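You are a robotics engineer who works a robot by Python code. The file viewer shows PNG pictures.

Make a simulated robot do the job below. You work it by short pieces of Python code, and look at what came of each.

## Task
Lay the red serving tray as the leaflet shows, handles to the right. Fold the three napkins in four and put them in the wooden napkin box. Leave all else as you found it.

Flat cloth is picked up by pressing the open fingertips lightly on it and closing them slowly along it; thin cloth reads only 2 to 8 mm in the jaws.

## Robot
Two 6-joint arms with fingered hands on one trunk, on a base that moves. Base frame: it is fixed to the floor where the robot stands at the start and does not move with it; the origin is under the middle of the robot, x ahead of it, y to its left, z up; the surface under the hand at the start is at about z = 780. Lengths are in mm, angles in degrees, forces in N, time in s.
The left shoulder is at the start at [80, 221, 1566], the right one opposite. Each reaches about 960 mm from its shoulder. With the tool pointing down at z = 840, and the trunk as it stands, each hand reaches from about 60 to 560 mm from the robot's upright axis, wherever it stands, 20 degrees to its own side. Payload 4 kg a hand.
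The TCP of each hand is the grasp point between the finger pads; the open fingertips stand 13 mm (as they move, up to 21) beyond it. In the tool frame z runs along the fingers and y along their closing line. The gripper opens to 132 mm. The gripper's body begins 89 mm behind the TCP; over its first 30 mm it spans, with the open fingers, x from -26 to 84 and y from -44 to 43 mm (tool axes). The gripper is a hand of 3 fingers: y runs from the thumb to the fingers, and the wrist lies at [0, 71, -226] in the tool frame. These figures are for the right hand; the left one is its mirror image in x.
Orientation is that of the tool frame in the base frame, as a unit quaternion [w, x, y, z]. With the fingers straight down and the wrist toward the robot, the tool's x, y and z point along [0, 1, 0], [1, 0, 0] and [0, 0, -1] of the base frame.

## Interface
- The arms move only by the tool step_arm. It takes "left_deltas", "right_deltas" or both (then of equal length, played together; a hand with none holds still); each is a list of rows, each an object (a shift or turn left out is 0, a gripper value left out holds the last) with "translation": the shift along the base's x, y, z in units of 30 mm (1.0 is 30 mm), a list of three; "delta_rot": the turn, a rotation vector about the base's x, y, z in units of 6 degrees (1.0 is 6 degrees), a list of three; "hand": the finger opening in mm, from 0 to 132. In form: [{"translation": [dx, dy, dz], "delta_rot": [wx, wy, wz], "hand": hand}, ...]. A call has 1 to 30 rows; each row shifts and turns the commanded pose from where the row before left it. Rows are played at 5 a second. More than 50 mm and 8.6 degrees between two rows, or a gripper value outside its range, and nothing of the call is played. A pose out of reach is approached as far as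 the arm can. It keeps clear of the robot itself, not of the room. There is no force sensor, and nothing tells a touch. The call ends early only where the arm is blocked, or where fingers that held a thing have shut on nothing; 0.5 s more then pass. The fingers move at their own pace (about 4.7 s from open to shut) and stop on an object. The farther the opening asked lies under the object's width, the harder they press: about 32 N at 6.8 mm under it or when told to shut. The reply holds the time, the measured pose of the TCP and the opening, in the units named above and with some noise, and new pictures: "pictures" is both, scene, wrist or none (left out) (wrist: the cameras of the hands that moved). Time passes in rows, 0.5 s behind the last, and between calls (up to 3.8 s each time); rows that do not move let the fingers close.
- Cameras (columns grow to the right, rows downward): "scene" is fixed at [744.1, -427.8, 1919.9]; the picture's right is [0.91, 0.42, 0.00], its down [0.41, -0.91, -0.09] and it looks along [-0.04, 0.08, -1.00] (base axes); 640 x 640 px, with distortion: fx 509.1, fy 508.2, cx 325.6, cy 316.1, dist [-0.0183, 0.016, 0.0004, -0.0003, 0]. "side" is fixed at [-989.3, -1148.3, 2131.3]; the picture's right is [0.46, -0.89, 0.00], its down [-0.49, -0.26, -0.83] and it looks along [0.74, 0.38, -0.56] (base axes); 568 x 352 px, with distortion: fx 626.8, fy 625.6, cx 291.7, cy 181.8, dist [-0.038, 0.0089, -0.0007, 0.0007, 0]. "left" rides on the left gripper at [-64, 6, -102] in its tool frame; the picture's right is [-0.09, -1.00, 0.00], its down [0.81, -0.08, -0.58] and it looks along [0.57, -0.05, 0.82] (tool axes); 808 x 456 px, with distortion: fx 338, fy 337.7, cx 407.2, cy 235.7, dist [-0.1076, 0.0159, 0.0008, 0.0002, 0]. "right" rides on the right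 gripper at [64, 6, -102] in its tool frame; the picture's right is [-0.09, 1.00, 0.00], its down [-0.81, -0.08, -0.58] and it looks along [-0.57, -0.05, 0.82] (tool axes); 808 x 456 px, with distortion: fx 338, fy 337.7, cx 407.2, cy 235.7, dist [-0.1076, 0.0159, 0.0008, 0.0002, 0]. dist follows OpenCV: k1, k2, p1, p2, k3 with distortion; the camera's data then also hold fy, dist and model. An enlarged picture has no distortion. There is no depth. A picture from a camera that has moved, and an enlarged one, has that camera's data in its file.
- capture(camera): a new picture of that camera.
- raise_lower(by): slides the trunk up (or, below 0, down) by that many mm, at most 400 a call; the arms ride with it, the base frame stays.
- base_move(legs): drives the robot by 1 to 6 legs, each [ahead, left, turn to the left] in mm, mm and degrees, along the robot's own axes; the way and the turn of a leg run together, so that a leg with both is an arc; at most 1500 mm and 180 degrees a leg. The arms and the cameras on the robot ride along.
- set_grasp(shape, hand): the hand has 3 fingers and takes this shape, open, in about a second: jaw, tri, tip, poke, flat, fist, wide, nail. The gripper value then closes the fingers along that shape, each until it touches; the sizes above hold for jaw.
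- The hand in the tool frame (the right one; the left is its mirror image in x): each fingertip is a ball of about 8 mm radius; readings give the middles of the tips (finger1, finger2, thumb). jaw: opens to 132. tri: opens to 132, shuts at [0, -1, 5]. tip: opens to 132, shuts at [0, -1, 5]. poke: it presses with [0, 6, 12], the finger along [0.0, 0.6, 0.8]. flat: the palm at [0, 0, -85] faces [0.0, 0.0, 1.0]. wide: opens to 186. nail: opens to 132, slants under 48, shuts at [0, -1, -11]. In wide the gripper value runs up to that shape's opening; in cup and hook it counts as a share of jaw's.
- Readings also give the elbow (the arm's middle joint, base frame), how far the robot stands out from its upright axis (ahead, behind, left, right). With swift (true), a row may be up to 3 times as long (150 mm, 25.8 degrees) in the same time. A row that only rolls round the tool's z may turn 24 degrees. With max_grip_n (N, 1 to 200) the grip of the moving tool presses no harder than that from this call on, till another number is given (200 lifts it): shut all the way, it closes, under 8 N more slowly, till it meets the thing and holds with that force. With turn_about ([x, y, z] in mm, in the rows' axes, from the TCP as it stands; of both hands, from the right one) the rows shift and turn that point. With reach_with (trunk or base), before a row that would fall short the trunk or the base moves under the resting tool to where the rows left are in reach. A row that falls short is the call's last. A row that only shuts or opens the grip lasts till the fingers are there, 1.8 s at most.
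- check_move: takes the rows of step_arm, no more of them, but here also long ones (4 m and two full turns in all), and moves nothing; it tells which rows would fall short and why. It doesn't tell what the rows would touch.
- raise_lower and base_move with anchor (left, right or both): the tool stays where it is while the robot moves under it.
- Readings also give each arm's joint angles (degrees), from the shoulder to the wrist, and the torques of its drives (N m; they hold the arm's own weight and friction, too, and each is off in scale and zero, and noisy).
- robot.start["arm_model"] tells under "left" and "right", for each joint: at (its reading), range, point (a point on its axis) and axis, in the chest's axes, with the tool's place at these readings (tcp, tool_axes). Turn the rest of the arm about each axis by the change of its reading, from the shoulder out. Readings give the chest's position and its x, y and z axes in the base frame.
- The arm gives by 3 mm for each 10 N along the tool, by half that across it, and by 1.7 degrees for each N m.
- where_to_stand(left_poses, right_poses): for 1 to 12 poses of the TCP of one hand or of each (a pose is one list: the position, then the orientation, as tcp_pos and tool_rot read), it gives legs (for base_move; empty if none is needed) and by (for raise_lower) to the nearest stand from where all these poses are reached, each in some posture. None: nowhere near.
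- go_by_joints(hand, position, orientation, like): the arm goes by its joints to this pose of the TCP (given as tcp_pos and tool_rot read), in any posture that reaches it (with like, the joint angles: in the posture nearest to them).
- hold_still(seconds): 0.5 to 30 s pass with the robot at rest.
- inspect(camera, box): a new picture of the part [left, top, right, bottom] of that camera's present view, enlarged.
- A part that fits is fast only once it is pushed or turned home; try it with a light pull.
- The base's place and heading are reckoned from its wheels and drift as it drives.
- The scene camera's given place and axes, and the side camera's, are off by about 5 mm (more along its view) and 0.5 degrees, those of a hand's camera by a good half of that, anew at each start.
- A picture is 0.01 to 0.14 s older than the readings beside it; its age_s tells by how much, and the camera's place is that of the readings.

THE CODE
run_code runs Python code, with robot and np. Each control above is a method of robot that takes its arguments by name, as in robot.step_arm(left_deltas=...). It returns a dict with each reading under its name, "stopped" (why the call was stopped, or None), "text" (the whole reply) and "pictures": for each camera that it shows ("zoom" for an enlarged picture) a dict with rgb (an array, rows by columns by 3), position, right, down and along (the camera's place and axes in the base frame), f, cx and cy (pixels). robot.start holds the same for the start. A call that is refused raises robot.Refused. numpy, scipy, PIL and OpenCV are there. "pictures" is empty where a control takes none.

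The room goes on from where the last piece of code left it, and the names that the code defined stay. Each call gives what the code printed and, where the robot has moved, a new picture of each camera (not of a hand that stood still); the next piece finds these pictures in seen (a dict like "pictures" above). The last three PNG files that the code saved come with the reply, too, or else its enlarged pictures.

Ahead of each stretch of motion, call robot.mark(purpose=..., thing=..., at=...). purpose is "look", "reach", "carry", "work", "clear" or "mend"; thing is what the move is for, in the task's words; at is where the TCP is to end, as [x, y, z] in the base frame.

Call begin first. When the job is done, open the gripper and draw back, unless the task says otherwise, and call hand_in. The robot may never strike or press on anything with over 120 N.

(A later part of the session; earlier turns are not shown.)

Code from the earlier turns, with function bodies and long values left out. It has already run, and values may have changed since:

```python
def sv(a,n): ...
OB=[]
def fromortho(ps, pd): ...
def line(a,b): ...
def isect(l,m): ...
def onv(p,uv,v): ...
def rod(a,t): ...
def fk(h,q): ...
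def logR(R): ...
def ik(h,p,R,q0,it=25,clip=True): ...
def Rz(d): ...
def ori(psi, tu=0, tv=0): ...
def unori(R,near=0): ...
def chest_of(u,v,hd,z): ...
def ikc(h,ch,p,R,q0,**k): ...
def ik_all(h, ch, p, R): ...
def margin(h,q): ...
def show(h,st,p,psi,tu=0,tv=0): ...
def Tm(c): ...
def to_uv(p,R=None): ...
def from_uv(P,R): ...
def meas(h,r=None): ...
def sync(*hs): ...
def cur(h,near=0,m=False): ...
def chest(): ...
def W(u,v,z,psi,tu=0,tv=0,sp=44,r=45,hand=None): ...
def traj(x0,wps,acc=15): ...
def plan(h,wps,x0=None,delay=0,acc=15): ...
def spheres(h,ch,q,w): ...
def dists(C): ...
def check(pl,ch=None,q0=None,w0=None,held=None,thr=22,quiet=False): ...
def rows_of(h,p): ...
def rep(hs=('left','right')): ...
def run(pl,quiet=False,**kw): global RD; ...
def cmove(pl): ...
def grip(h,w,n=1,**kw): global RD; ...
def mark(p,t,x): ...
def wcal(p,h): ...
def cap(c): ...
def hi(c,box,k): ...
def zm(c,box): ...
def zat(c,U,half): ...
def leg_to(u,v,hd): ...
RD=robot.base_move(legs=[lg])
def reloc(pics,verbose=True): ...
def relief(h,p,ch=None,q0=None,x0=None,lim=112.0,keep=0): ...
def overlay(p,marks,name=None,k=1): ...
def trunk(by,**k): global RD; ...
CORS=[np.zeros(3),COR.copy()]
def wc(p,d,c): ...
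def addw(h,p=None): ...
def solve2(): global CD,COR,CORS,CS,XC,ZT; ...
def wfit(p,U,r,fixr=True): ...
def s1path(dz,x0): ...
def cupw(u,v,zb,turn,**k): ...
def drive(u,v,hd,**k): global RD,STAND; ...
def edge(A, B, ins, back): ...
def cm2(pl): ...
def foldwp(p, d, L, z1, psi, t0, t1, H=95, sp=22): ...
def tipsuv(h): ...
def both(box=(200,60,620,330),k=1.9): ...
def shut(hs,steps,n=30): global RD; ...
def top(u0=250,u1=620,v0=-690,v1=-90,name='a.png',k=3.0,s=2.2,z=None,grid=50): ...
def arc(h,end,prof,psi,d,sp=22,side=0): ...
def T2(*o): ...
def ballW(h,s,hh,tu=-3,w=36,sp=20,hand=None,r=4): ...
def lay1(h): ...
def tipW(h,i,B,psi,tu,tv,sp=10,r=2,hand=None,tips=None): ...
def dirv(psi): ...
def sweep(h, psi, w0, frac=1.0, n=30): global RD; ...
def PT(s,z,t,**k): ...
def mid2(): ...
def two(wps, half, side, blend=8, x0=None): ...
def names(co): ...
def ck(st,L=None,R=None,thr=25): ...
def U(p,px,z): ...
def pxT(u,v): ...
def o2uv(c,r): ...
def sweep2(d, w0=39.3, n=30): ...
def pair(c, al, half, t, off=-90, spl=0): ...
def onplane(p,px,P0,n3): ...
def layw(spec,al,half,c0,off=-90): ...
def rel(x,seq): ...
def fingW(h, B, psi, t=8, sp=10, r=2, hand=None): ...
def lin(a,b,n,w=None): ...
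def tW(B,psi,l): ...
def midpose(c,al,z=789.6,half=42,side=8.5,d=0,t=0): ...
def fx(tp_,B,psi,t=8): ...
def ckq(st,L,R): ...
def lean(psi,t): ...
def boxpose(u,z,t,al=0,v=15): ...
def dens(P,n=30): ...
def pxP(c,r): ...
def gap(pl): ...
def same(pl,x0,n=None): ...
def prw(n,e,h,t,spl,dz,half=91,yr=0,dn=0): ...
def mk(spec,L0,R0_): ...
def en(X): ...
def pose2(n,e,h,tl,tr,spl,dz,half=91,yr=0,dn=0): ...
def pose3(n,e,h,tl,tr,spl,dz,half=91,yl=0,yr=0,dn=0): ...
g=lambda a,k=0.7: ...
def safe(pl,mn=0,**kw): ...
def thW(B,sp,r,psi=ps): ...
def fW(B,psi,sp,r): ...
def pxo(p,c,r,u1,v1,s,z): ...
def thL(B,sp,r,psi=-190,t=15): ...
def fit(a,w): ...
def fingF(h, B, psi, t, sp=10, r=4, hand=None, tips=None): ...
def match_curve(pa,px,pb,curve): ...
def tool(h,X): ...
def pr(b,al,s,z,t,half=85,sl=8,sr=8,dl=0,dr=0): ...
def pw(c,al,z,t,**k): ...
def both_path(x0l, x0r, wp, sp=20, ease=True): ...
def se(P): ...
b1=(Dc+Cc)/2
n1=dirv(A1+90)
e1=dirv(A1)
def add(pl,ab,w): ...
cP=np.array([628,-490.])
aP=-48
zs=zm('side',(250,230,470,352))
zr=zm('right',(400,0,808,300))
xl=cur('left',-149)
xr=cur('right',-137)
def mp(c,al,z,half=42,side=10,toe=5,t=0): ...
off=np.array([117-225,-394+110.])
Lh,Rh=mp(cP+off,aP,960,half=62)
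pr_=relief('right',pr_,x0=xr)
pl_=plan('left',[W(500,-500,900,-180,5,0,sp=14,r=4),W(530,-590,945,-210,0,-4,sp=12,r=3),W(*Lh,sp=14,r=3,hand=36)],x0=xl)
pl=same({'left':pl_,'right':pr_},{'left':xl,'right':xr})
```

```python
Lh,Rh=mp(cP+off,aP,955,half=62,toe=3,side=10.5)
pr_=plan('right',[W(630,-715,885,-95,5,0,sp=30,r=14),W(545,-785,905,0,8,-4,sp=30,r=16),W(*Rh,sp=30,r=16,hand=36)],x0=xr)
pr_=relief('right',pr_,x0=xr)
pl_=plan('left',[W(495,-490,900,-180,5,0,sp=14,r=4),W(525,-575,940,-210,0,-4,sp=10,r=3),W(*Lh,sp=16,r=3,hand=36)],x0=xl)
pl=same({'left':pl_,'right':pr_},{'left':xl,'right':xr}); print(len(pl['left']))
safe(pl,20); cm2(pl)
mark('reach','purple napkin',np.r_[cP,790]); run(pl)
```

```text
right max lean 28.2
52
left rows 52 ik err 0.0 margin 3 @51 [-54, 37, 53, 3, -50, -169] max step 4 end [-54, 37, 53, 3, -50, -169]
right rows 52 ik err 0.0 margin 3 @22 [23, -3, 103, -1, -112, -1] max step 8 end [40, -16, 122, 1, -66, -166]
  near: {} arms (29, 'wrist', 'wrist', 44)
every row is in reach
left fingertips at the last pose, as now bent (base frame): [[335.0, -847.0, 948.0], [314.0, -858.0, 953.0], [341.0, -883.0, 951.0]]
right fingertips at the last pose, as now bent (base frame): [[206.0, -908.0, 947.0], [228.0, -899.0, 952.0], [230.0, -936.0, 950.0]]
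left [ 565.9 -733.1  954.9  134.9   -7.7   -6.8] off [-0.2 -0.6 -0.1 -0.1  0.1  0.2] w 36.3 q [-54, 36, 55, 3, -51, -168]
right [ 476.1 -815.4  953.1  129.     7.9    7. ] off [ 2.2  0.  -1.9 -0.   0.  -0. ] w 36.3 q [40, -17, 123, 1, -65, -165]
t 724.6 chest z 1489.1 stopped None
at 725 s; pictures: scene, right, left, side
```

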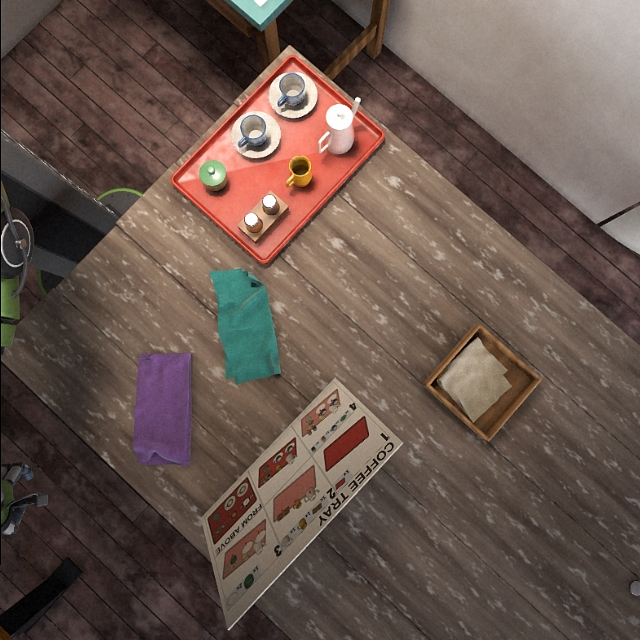

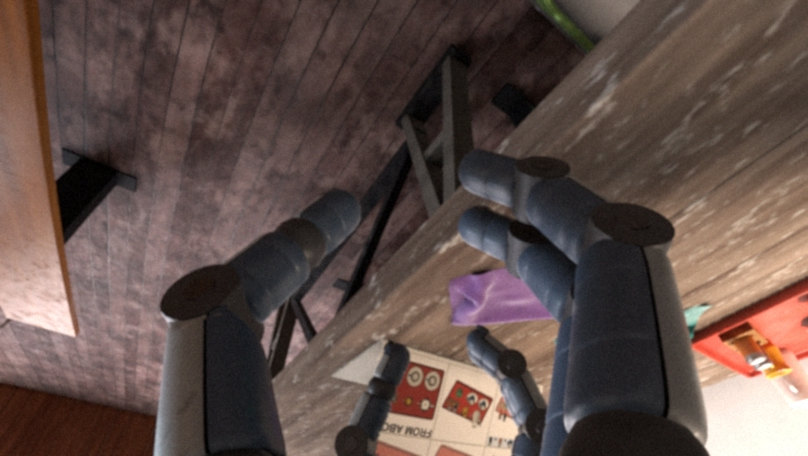

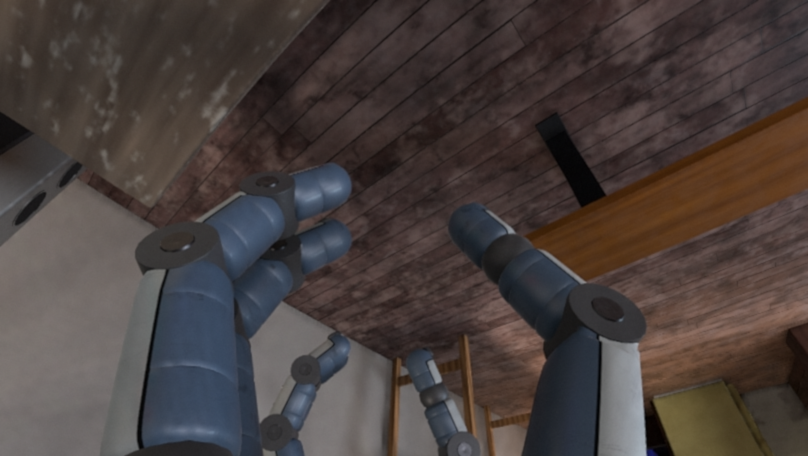

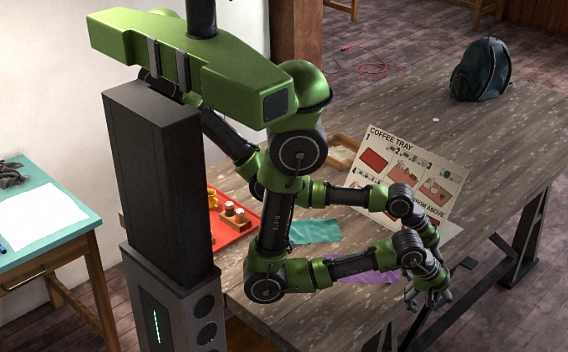

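```python
pR=seen['right']
for px in ((495,100),(508,84),(535,105),(455,47),(470,62),(590,50),(540,5)): print(px,U(pR,px,10),U(pR,px,200))
zr=zm('right',(420,0,640,160)); sv(g(zr['rgb'],0.5),'b.png')
p=top(470,800,-650,-110,'c.png',k=4,s=2.2)
```

```text
(495, 100) [ 612.6 -360.6   10. ] [ 576.1 -452.9  200. ]
(508, 84) [ 551.1 -363.3   10. ] [ 525.9 -455.2  200. ]
(535, 105) [ 548.9 -240.8   10. ] [ 524.1 -355.2  200. ]
(455, 47) [ 560.9 -567.3   10. ] [ 533.9 -621.6  200. ]
(470, 62) [ 568.6 -504.    10. ] [ 540.2 -570.   200. ]
(590, 50) [ 330.2 -235.4   10. ] [ 345.6 -350.8  200. ]
(540, 5) [ 339.7 -448.2   10. ] [ 353.4 -524.5  200. ]
at 725 s; pictures: b.png, c.png
```

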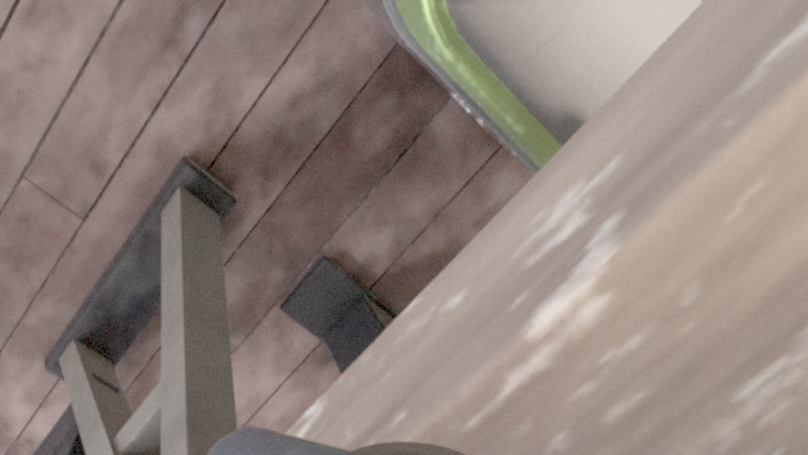

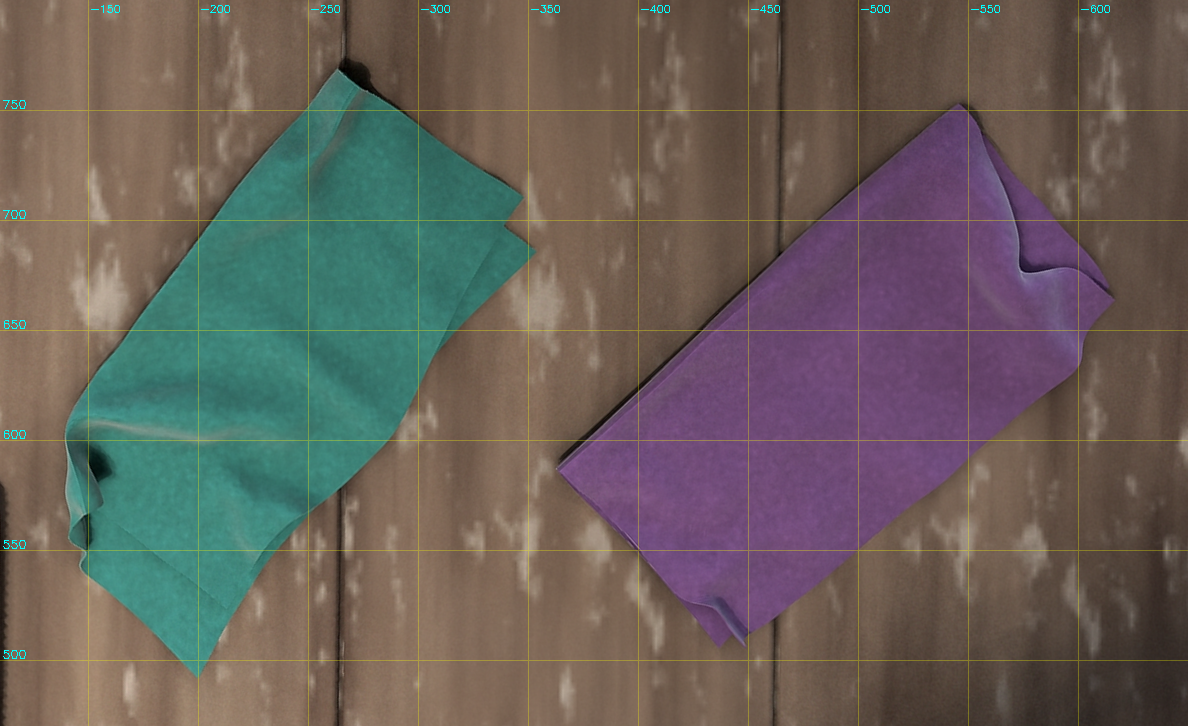

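```python
cP=np.array([627,-492.]); mark('reach','purple napkin',np.r_[cP,840])
drive(223,-110,0); trunk(-115)
addw('left'); addw('right'); solve2(); sync(); rep(); print(chest()[0])
both((200,20,700,400))
```

```text
left [ 678.1 -441.6  954.6  135.1   -7.7   -6.9] off [0. 0. 0. 0. 0. 0.] w 36.3 q [-54, 36, 55, 3, -51, -168]
right [ 588.5 -524.   953.   129.2    7.9    7.1] off [0. 0. 0. 0. 0. 0.] w 36.3 q [40, -17, 123, 1, -65, -165]
t 727.6 chest z 1489.1 stopped None
[ 227.3 -106.3 1489.1] [186.9, -164.7, -16.5]
left [ 678.6 -441.2  840.2  135.2   -7.7   -6.9] off [0. 0. 0. 0. 0. 0.] w 36.3 q [-54, 36, 55, 3, -51, -168]
right [ 588.9 -523.6  838.9  129.2    7.8    7. ] off [0. 0. 0. 0. 0. 0.] w 36.3 q [40, -17, 123, 1, -65, -165]
t 729.5 chest z 1373.9 stopped None
left matches 9
right matches 12
[(77, [-0.3, 0.0], np.float64(0.4)), (70, [0.3, -0.2], np.float64(0.4)), (90, [-1.2, 0.1], np.float64(0.7)), (28, [-0.1, -0.7], np.float64(0.5)), (46, [0.6, 0.2], np.float64(0.5)), (11, [1.6, 0.0], np.float64(0.8)), (34, [0.3, 0.0], np.float64(0.2)), (186, [-0.8, 0.2], np.float64(0.5)), (96, [-0.5, -0.0], np.float64(0.4)), (37, [0.4, 0.1], np.float64(0.4)), (138, [-0.2, 0.0], np.float64(0.4)), (82, [0.3, -0.1], np.float64(0.3)), (88, [-0.4, 0.6], np.float64(0.6)), (136, [0.6, -0.3], np.float64(0.5)), (14, [-0.2, 0.0], np.float64(0.2)), (20, [0.0, -0.0], np.float64(0.3)), (9, [0.1, -0.2], np.float64(0.2)), (12, [1.4, 0.3], np.float64(1.4))]
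scene [-6.93, -6.4, -5.07, 0.39, 0.44, 0.03]
side [-1.16, 1.25, 8.82, -0.01, 0.29, 0.06]
left [2.15, -1.29, -1.44, 0.23, 0.03, -0.11]
right [0.7, 2.24, -1.85, -0.25, -0.23, 0.1]
z 782.1 cor [[0.72, -1.24, 0.2], [-1.18, -1.2, 0.01], [1.14, 4.07, -0.34], [1.44, 4.62, -0.54], [-2.67, 1.61, -0.25], [-6.99, -1.72, -0.07]]
left [ 676.8 -443.4  840.2  135.4   -7.6   -6.9] off [0. 0. 0. 0. 0. 0.] w 36.3 q [-54, 36, 55, 3, -51, -168]
right [ 587.4 -526.2  838.9  129.4    7.8    7. ] off [0. 0. 0. 0. 0. 0.] w 36.3 q [40, -17, 123, 1, -65, -165]
t 729.5 chest z 1373.9 stopped None
[ 224.7 -109.2 1373.9]
at 729 s; pictures: scene, right, left, side, a.png
```

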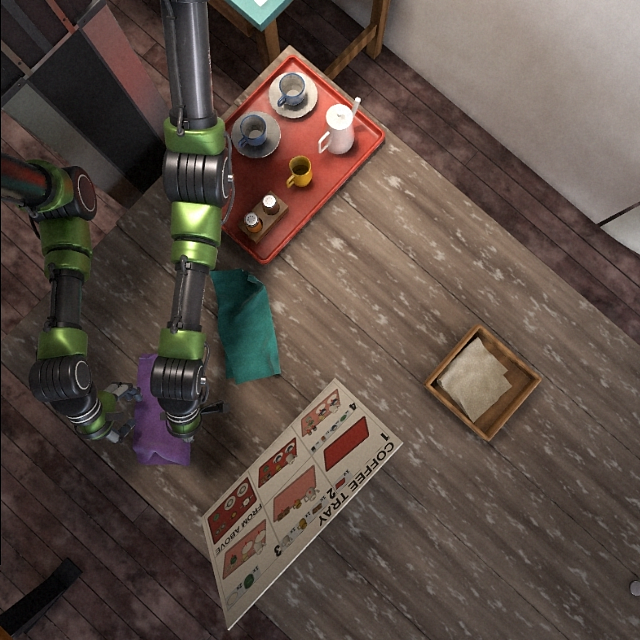

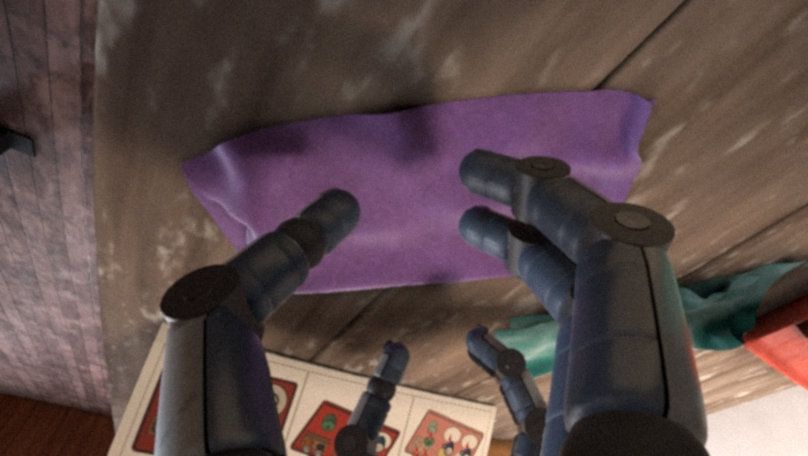

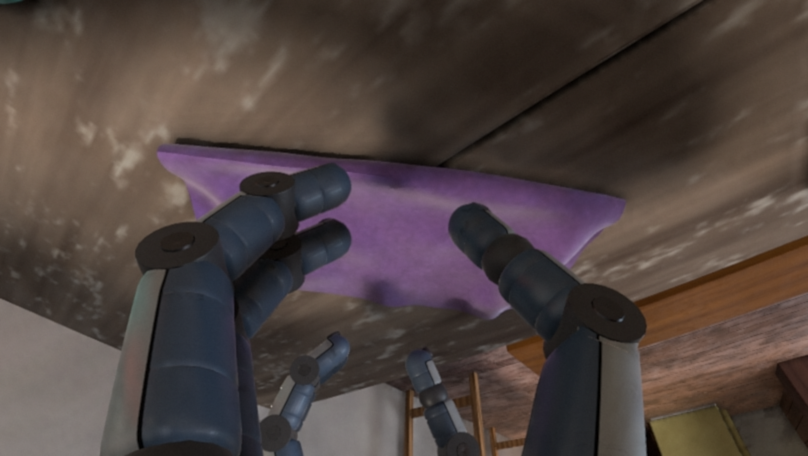

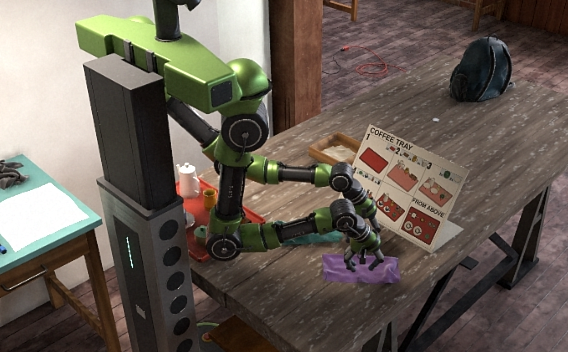

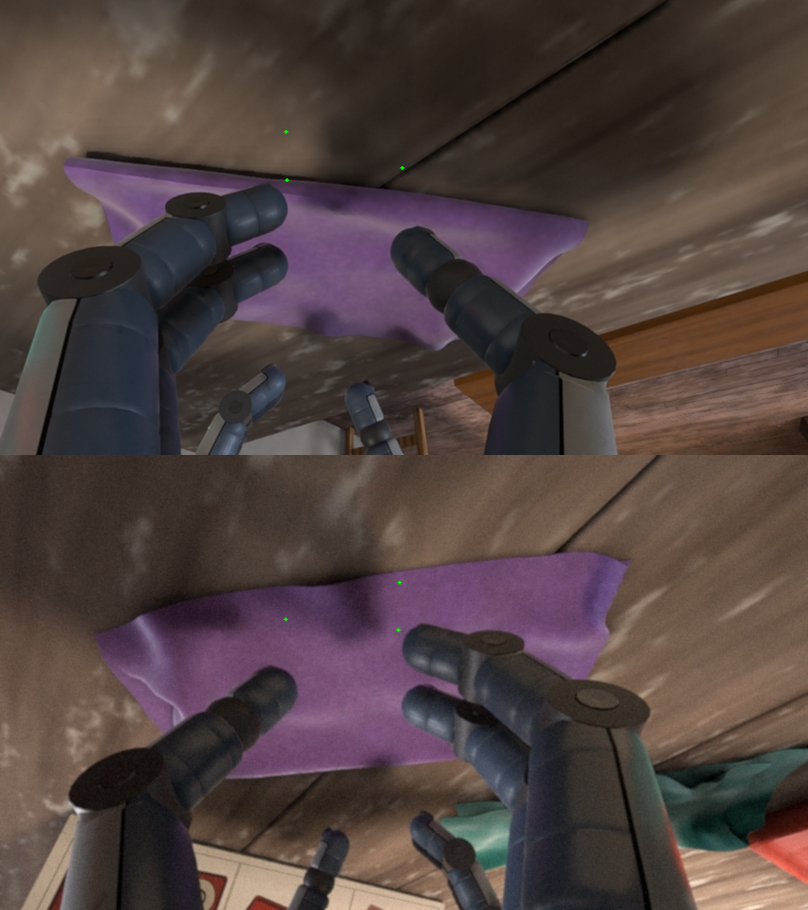

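```python
pL=zm('left',(0,0,808,456)); pR=zm('right',(0,0,808,456))
pL=robot.capture(camera='left')['pictures']['left'] if False else None
import types
def pic(c): return zm(c,(0,0,808,456))
zl=zm('left',(130,100,680,410)); zr=zm('right',(150,40,700,350)); sv(np.vstack([g(zl['rgb']),g(zr['rgb'])]),'a.png')
```

```text
at 729 s; pictures: a.png
```

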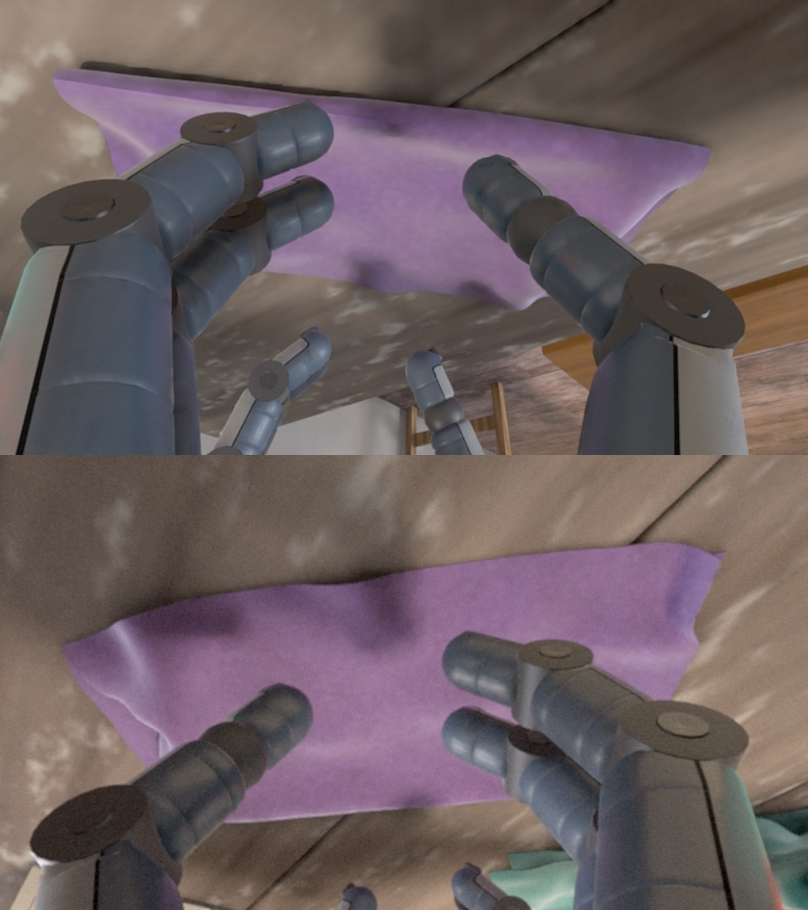

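```python
for nm,p_,px,z in (('Fn',zl,(53,75),793),('Ff',zl,(710,150),793),('Fm',zl,(390,102),792),('Dc',zr,(726,96),783),('C',zr,(62,192),785),('edge',zr,(350,127),785)):
    X=U(p_,px,z); print(nm,X,se(X))
cP=b1+n1*51+e1*2; print(cP)
xl=cur('left',-225); xr=cur('right',129)
K3=dict(half=41,toe=2.5,side=10.5)
pl=both_path(xl,xr,[mp(cP,aP,812,**K3),mp(cP,aP,798,**K3)],12)
for z in (793,790.6,789.8): add(pl,mp(cP,aP,z,**K3),None)
check(pl); cm2(pl)
```

```text
Fn [ 585.  -364.1  793. ] (99.1, -125.8)
Ff [ 751.2 -536.8  793. ] (108.3, 113.7)
Fm [ 669.  -445.4  792. ] (107.7, -9.3)
Dc [ 501.2 -438.7  783. ] (-13.1, -125.9)
C [ 660.8 -616.6  785. ] (-12.3, 113.1)
edge [ 579.1 -539.1  785. ] (-21.7, 0.9)
[ 634.1 -491.6]
left rows 10 ik err 0.0 margin 4 @0 [-54, 38, 52, 3, -49, -168] max step 3 end [-56, 43, 33, 3, -36, -168]
right rows 10 ik err 0.0 margin 8 @0 [39, -16, 122, 0, -65, -164] max step 1 end [37, -16, 114, -2, -57, -161]
  near: {'l:table': (-6, 'tip', 9), 'r:table': (-6, 'tip', 9)} arms (14, 'wrist', 'wrist', 4)
every row is in reach
left fingertips at the last pose, as now bent (base frame): [[505.0, -607.0, 783.0], [484.0, -618.0, 787.0], [519.0, -659.0, 785.0]]
right fingertips at the last pose, as now bent (base frame): [[413.0, -650.0, 782.0], [435.0, -641.0, 787.0], [444.0, -695.0, 785.0]]
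at 729 s; pictures: scene, side
```

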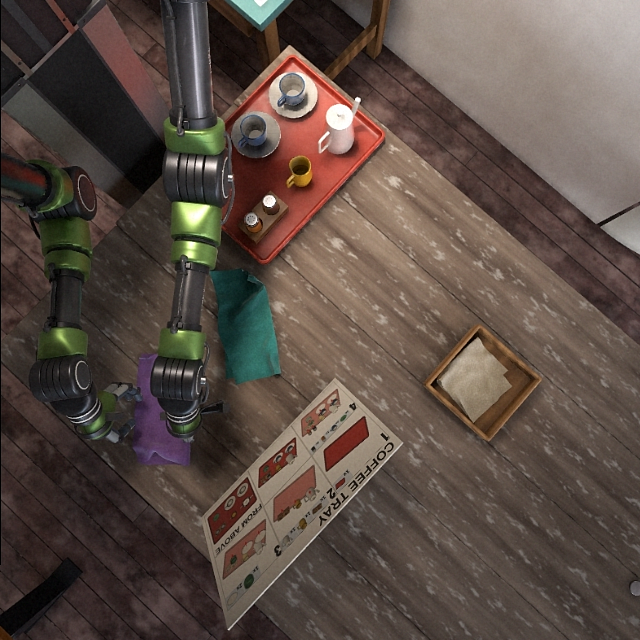

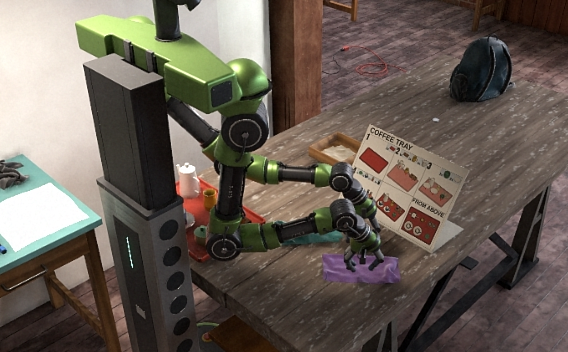

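```python
cP=b1+n1*46-e1*5; print(cP)
pl=both_path(xl,xr,[mp(cP,aP,812,**K3),mp(cP,aP,798,**K3)],12)
for z in (793,790.6,789.8): add(pl,mp(cP,aP,z,**K3),None)
safe(pl,10); cm2(pl)
mark('reach','purple napkin',np.r_[cP,790]); run(pl)
print(tipsuv('left').round(1),tipsuv('right').round(1))
both((200,60,620,330))
```

```text
[ 625.8 -489.7]
left rows 10 ik err 0.0 margin 4 @0 [-54, 37, 52, 3, -49, -168] max step 2 end [-56, 41, 38, 2, -38, -167]
right rows 10 ik err 0.0 margin 7 @0 [39, -16, 122, 1, -65, -165] max step 1 end [37, -17, 114, -1, -57, -162]
  near: {'l:table': (-6, 'tip', 9), 'r:table': (-6, 'tip', 9)} arms (14, 'wrist', 'wrist', 4)
every row is in reach
left fingertips at the last pose, as now bent (base frame): [[497.0, -603.0, 783.0], [476.0, -614.0, 787.0], [511.0, -655.0, 785.0]]
right fingertips at the last pose, as now bent (base frame): [[406.0, -646.0, 782.0], [427.0, -637.0, 787.0], [437.0, -690.0, 785.0]]
left [ 655.5 -462.4  796.2  134.3   -7.6   -6.8] off [-0.7 -0.1  6.4 -0.2  0.2  0.3] w 36.9 q [-57, 40, 40, 2, -40, -167]
right [ 594.7 -515.9  795.6  129.4    7.6    7.2] off [-0.6  1.2  5.8 -0.1 -0.2  0.2] w 36.9 q [37, -17, 116, -1, -58, -162]
t 732.0 chest z 1374.3 stopped None
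[[ 645.2 -436.   789.3]
 [ 627.7 -452.7  794.7]
 [ 673.7 -482.1  791.6]] [[ 570.4 -503.4  790.1]
 [ 588.3 -487.9  793.4]
 [ 612.6 -535.6  790.7]]
at 732 s; pictures: scene, right, left, side, a.png
```

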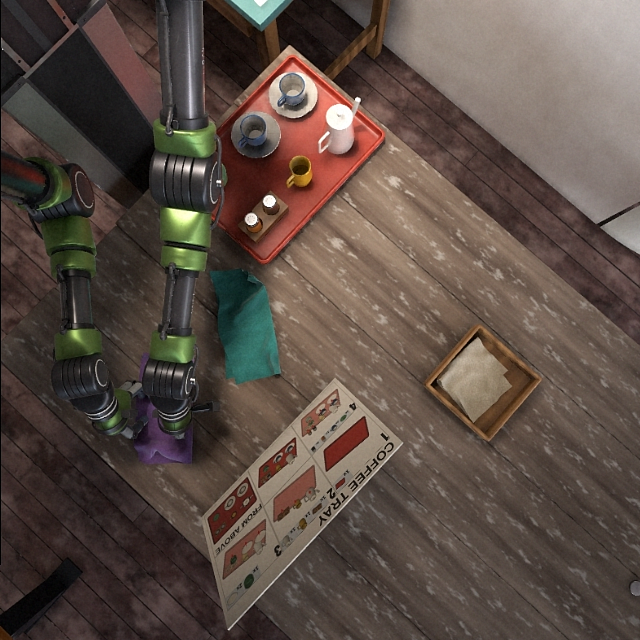

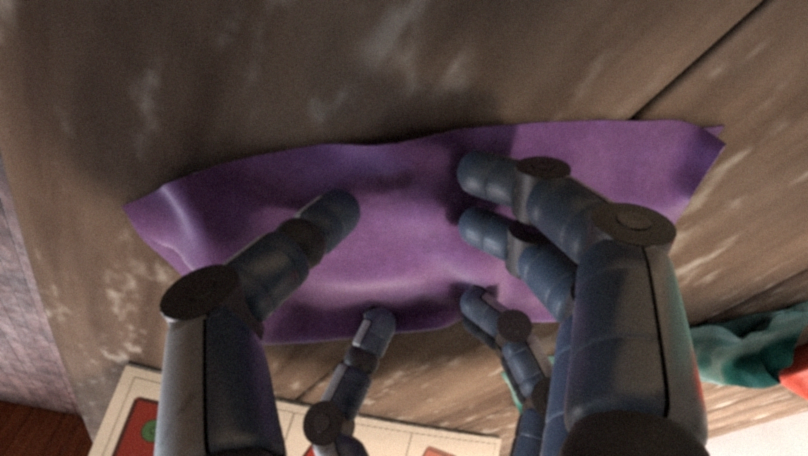

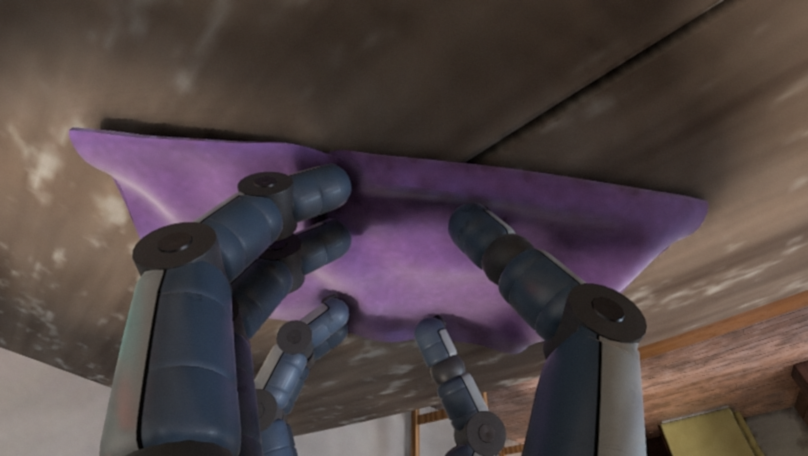

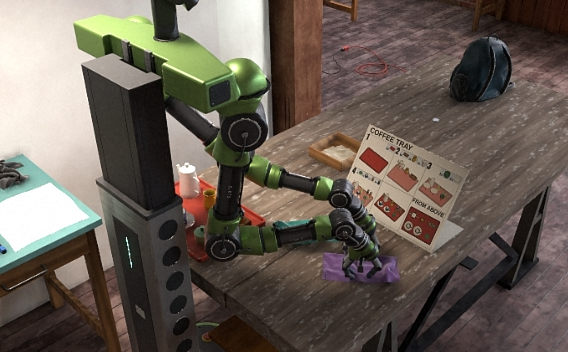

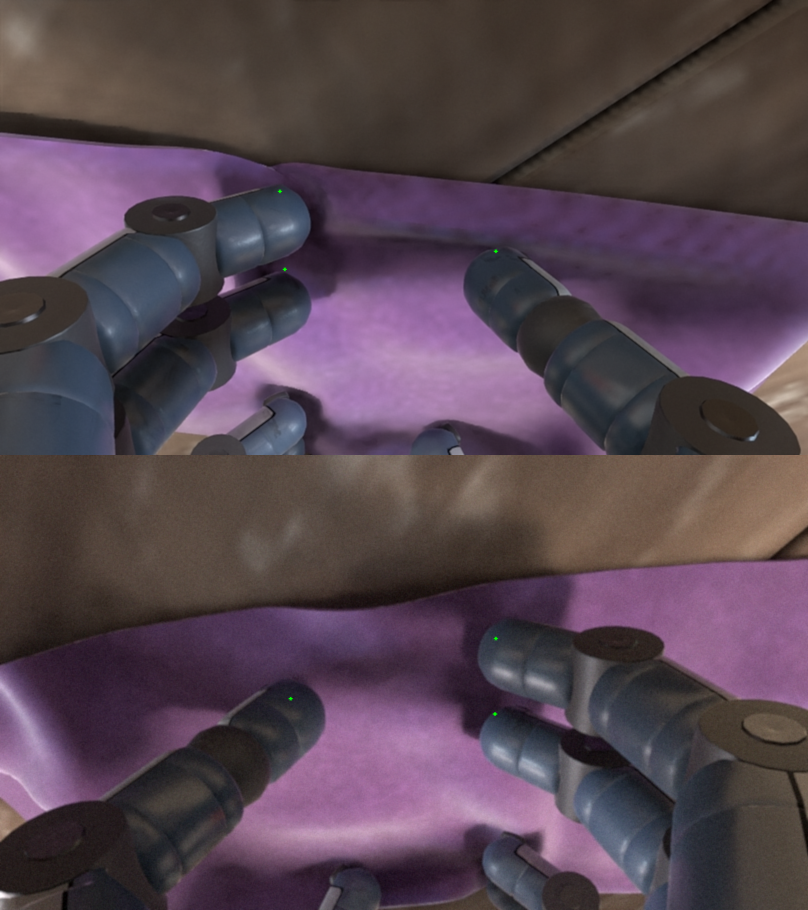

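```python
shut(['left','right'],[31,26,21,16,0,0]); shut(['left','right'],[0])
both((200,60,620,330)); zs=zat('side',(626,-490,800),40); sv(g(zs['rgb']),'b.png')
```

```text
[(7.1, [[-12.3, 5.1, 1.7], [13.1, 4.6, 2.3], [0.0, -0.4, -2.5]]), (10.8, [[11.5, 5.1, 0.8], [-11.6, 4.6, 0.4], [-0.1, -4.2, -0.6]])] None
left [ 656.1 -463.6  794.4  134.3   -7.5   -7.2] off [-0.2 -1.3  4.6 -0.2  0.3 -0.2] w 7.1 q [-57, 40, 40, 2, -39, -167]
right [ 595.3 -516.   792.2  129.4    7.9    6.9] off [ 0.   1.1  2.4 -0.1  0.1 -0.1] w 10.8 q [37, -17, 115, -1, -57, -162]
t 734.8 chest z 1374.2 stopped None
[(5.6, [[-12.3, 5.1, 1.7], [12.9, 4.0, 3.2], [0.3, 1.6, -2.7]]), (10.8, [[11.5, 5.1, 0.8], [-11.6, 4.6, 0.4], [-0.1, -4.2, -0.6]])] None
left [ 656.3 -463.8  794.7  134.3   -7.5   -7.2] off [ 0.1 -1.6  4.9 -0.2  0.3 -0.2] w 5.6 q [-57, 40, 40, 2, -39, -167]
right [ 595.4 -516.   792.2  129.4    7.9    6.9] off [ 0.1  1.1  2.4 -0.1  0.1 -0.1] w 10.8 q [37, -17, 115, -1, -57, -162]
t 735.3 chest z 1374.2 stopped None
at 735 s; pictures: scene, right, left, side, a.png, b.png
```

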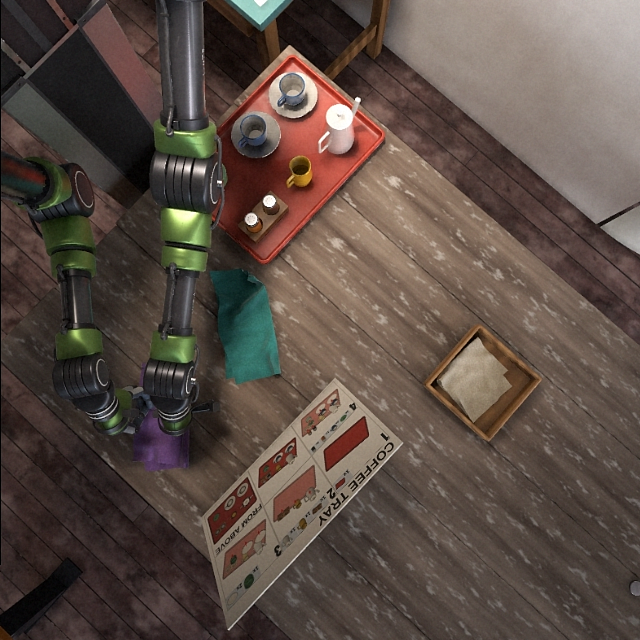

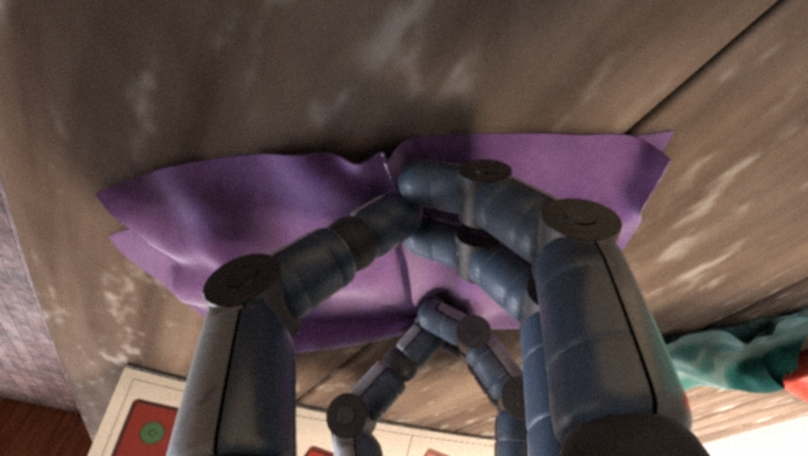

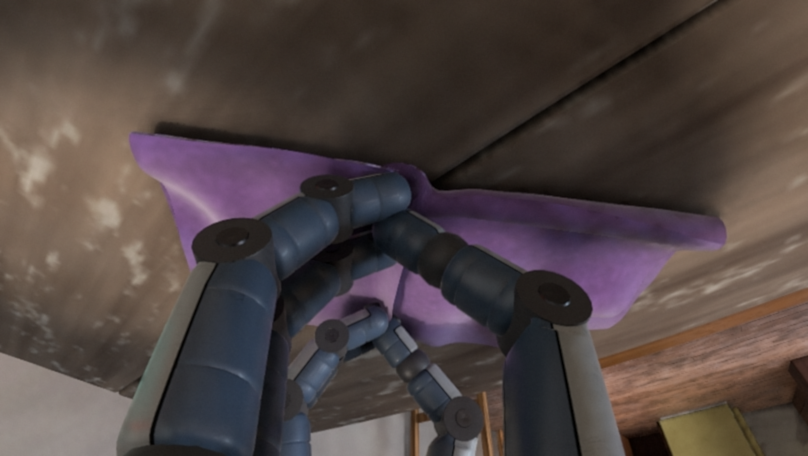

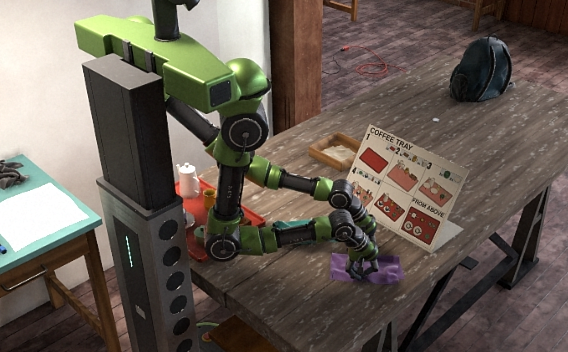

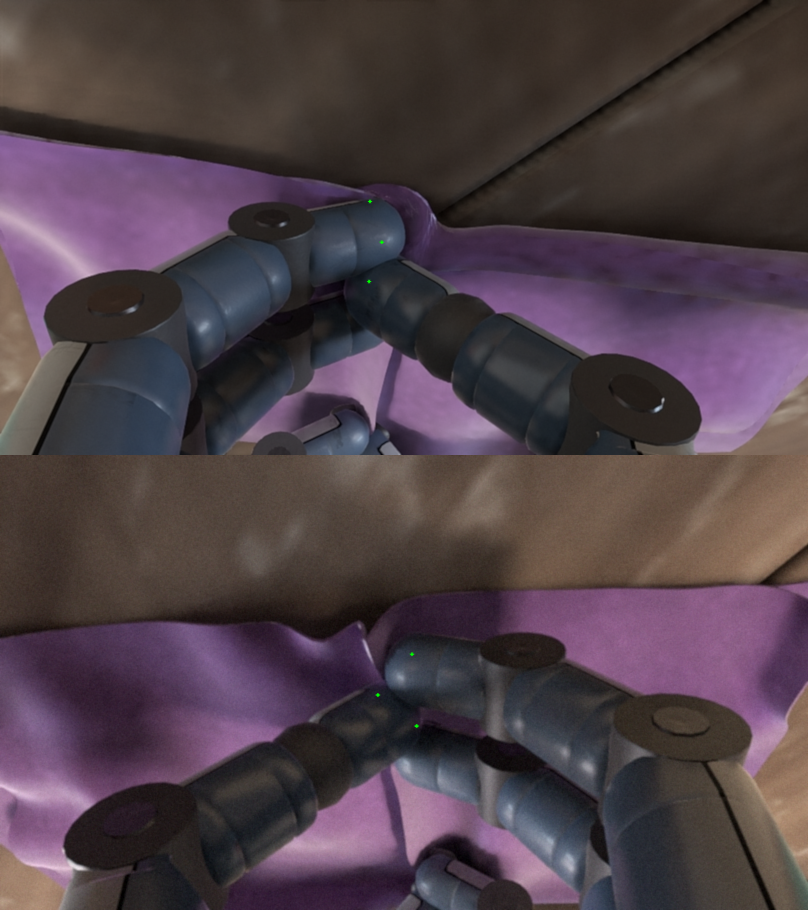

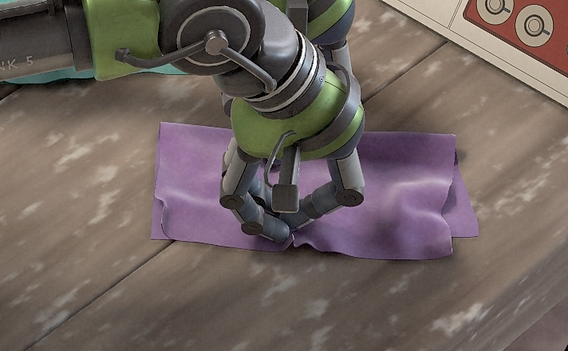

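```python
zl=zm('left',(320,140,500,340)); zr=zm('right',(320,130,500,330)); sv(np.vstack([g(zl['rgb'],0.55),g(zr['rgb'],0.55)]),'a.png')
zs2=zat('side',(600,-515,790),14); sv(g(zs2['rgb'],0.6),'b.png')
for nm,px,z in (('Dc',(150,239),783),('A',(168,238),787),('Fn',(161,123),793),('Ff',(455,135),793),('C',(479,236),783),('B',(452,254),787)):
    X=U(zs,px,z); print(nm,X,se(X))
print(se(cur('left')),se(cur('right')))
p=top(470,800,-650,-330,'c.png',k=4,s=2.6)
```

```text
Dc [ 521.5 -451.7  783. ] (-6.6, -102.7)
A [ 527.9 -463.   787. ] (-9.3, -90.0)
Fn [ 614.1 -380.7  793. ] (109.8, -94.1)
Ff [ 756.9 -546.3  793. ] (106.2, 124.6)
C [ 688.8 -618.3  783. ] (7.4, 133.0)
B [ 656.3 -617.9  787. ] (-16.6, 111.0)
(87.0, -5.2) (5.0, -4.8)
at 735 s; pictures: a.png, b.png, c.png
```

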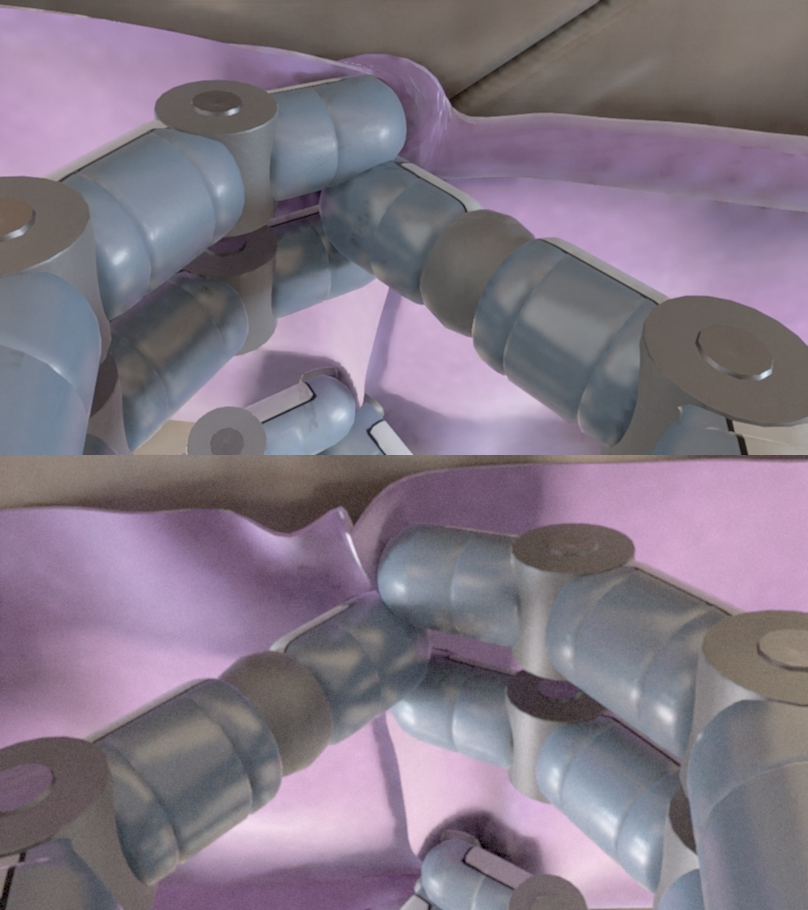

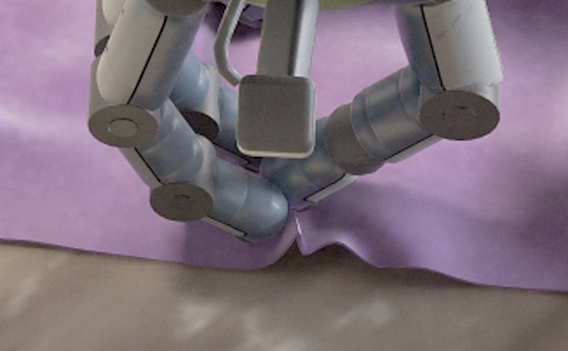

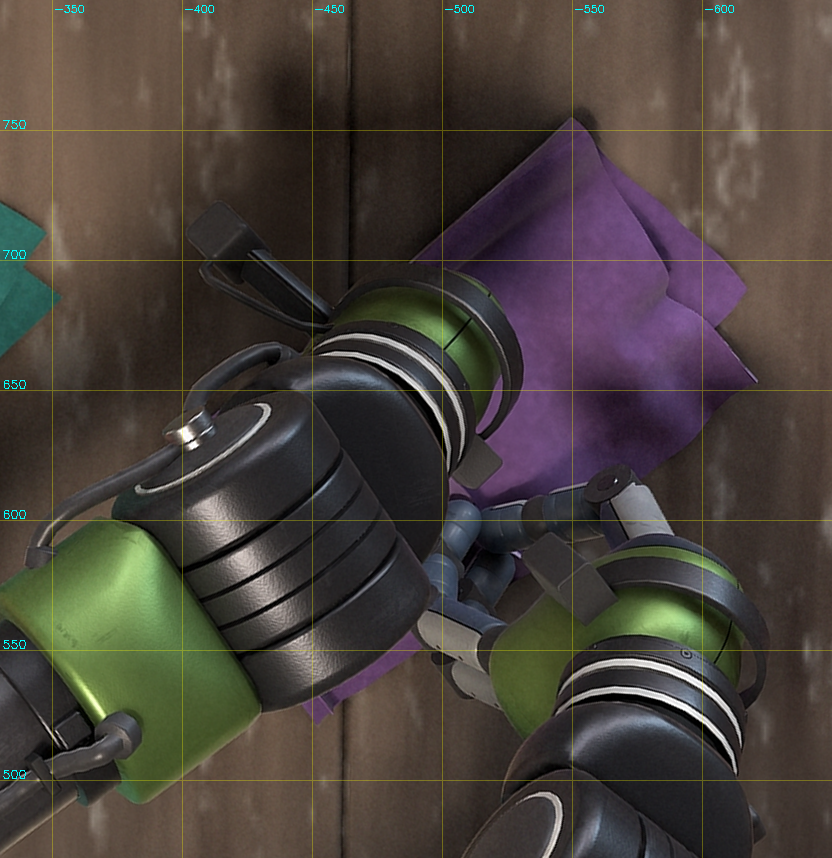

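```python
mark('mend','purple napkin',np.r_[cP,790])
shut(['left','right'],[16,21,26,31,36,40])
print(tipsuv('left').round(1),tipsuv('right').round(1))
zs=zat('side',(626,-490,800),40); sv(g(zs['rgb']),'b.png'); both((60,60,760,400)); p=top(470,800,-650,-330,'c.png',k=4,s=2.6)
```

```text
[(40.3, [[-11.3, 28.7, 5.1], [12.3, 28.2, 4.8], [-0.5, -28.5, 4.5]]), (41.2, [[12.0, 30.7, 4.9], [-12.4, 28.2, 5.9], [-0.1, -30.0, 5.2]])] None
left [ 657.8 -464.5  796.9  134.2   -7.5   -7. ] off [ 1.6 -2.3  7.1 -0.3  0.3  0.1] w 40.3 q [-57, 40, 40, 2, -40, -167]
right [ 596.5 -518.9  796.5  129.5    7.6    7.1] off [ 1.2 -1.8  6.7  0.  -0.2  0.1] w 41.2 q [38, -17, 116, -1, -58, -163]
t 740.2 chest z 1374.3 stopped None
[[ 645.1 -436.8  790. ]
 [ 628.9 -453.3  794.5]
 [ 677.5 -485.1  792.3]] [[ 568.5 -502.1  789.8]
 [ 588.7 -488.7  793.2]
 [ 616.4 -541.3  791.1]]
at 740 s; pictures: scene, right, left, side, b.png, a.png, c.png
```

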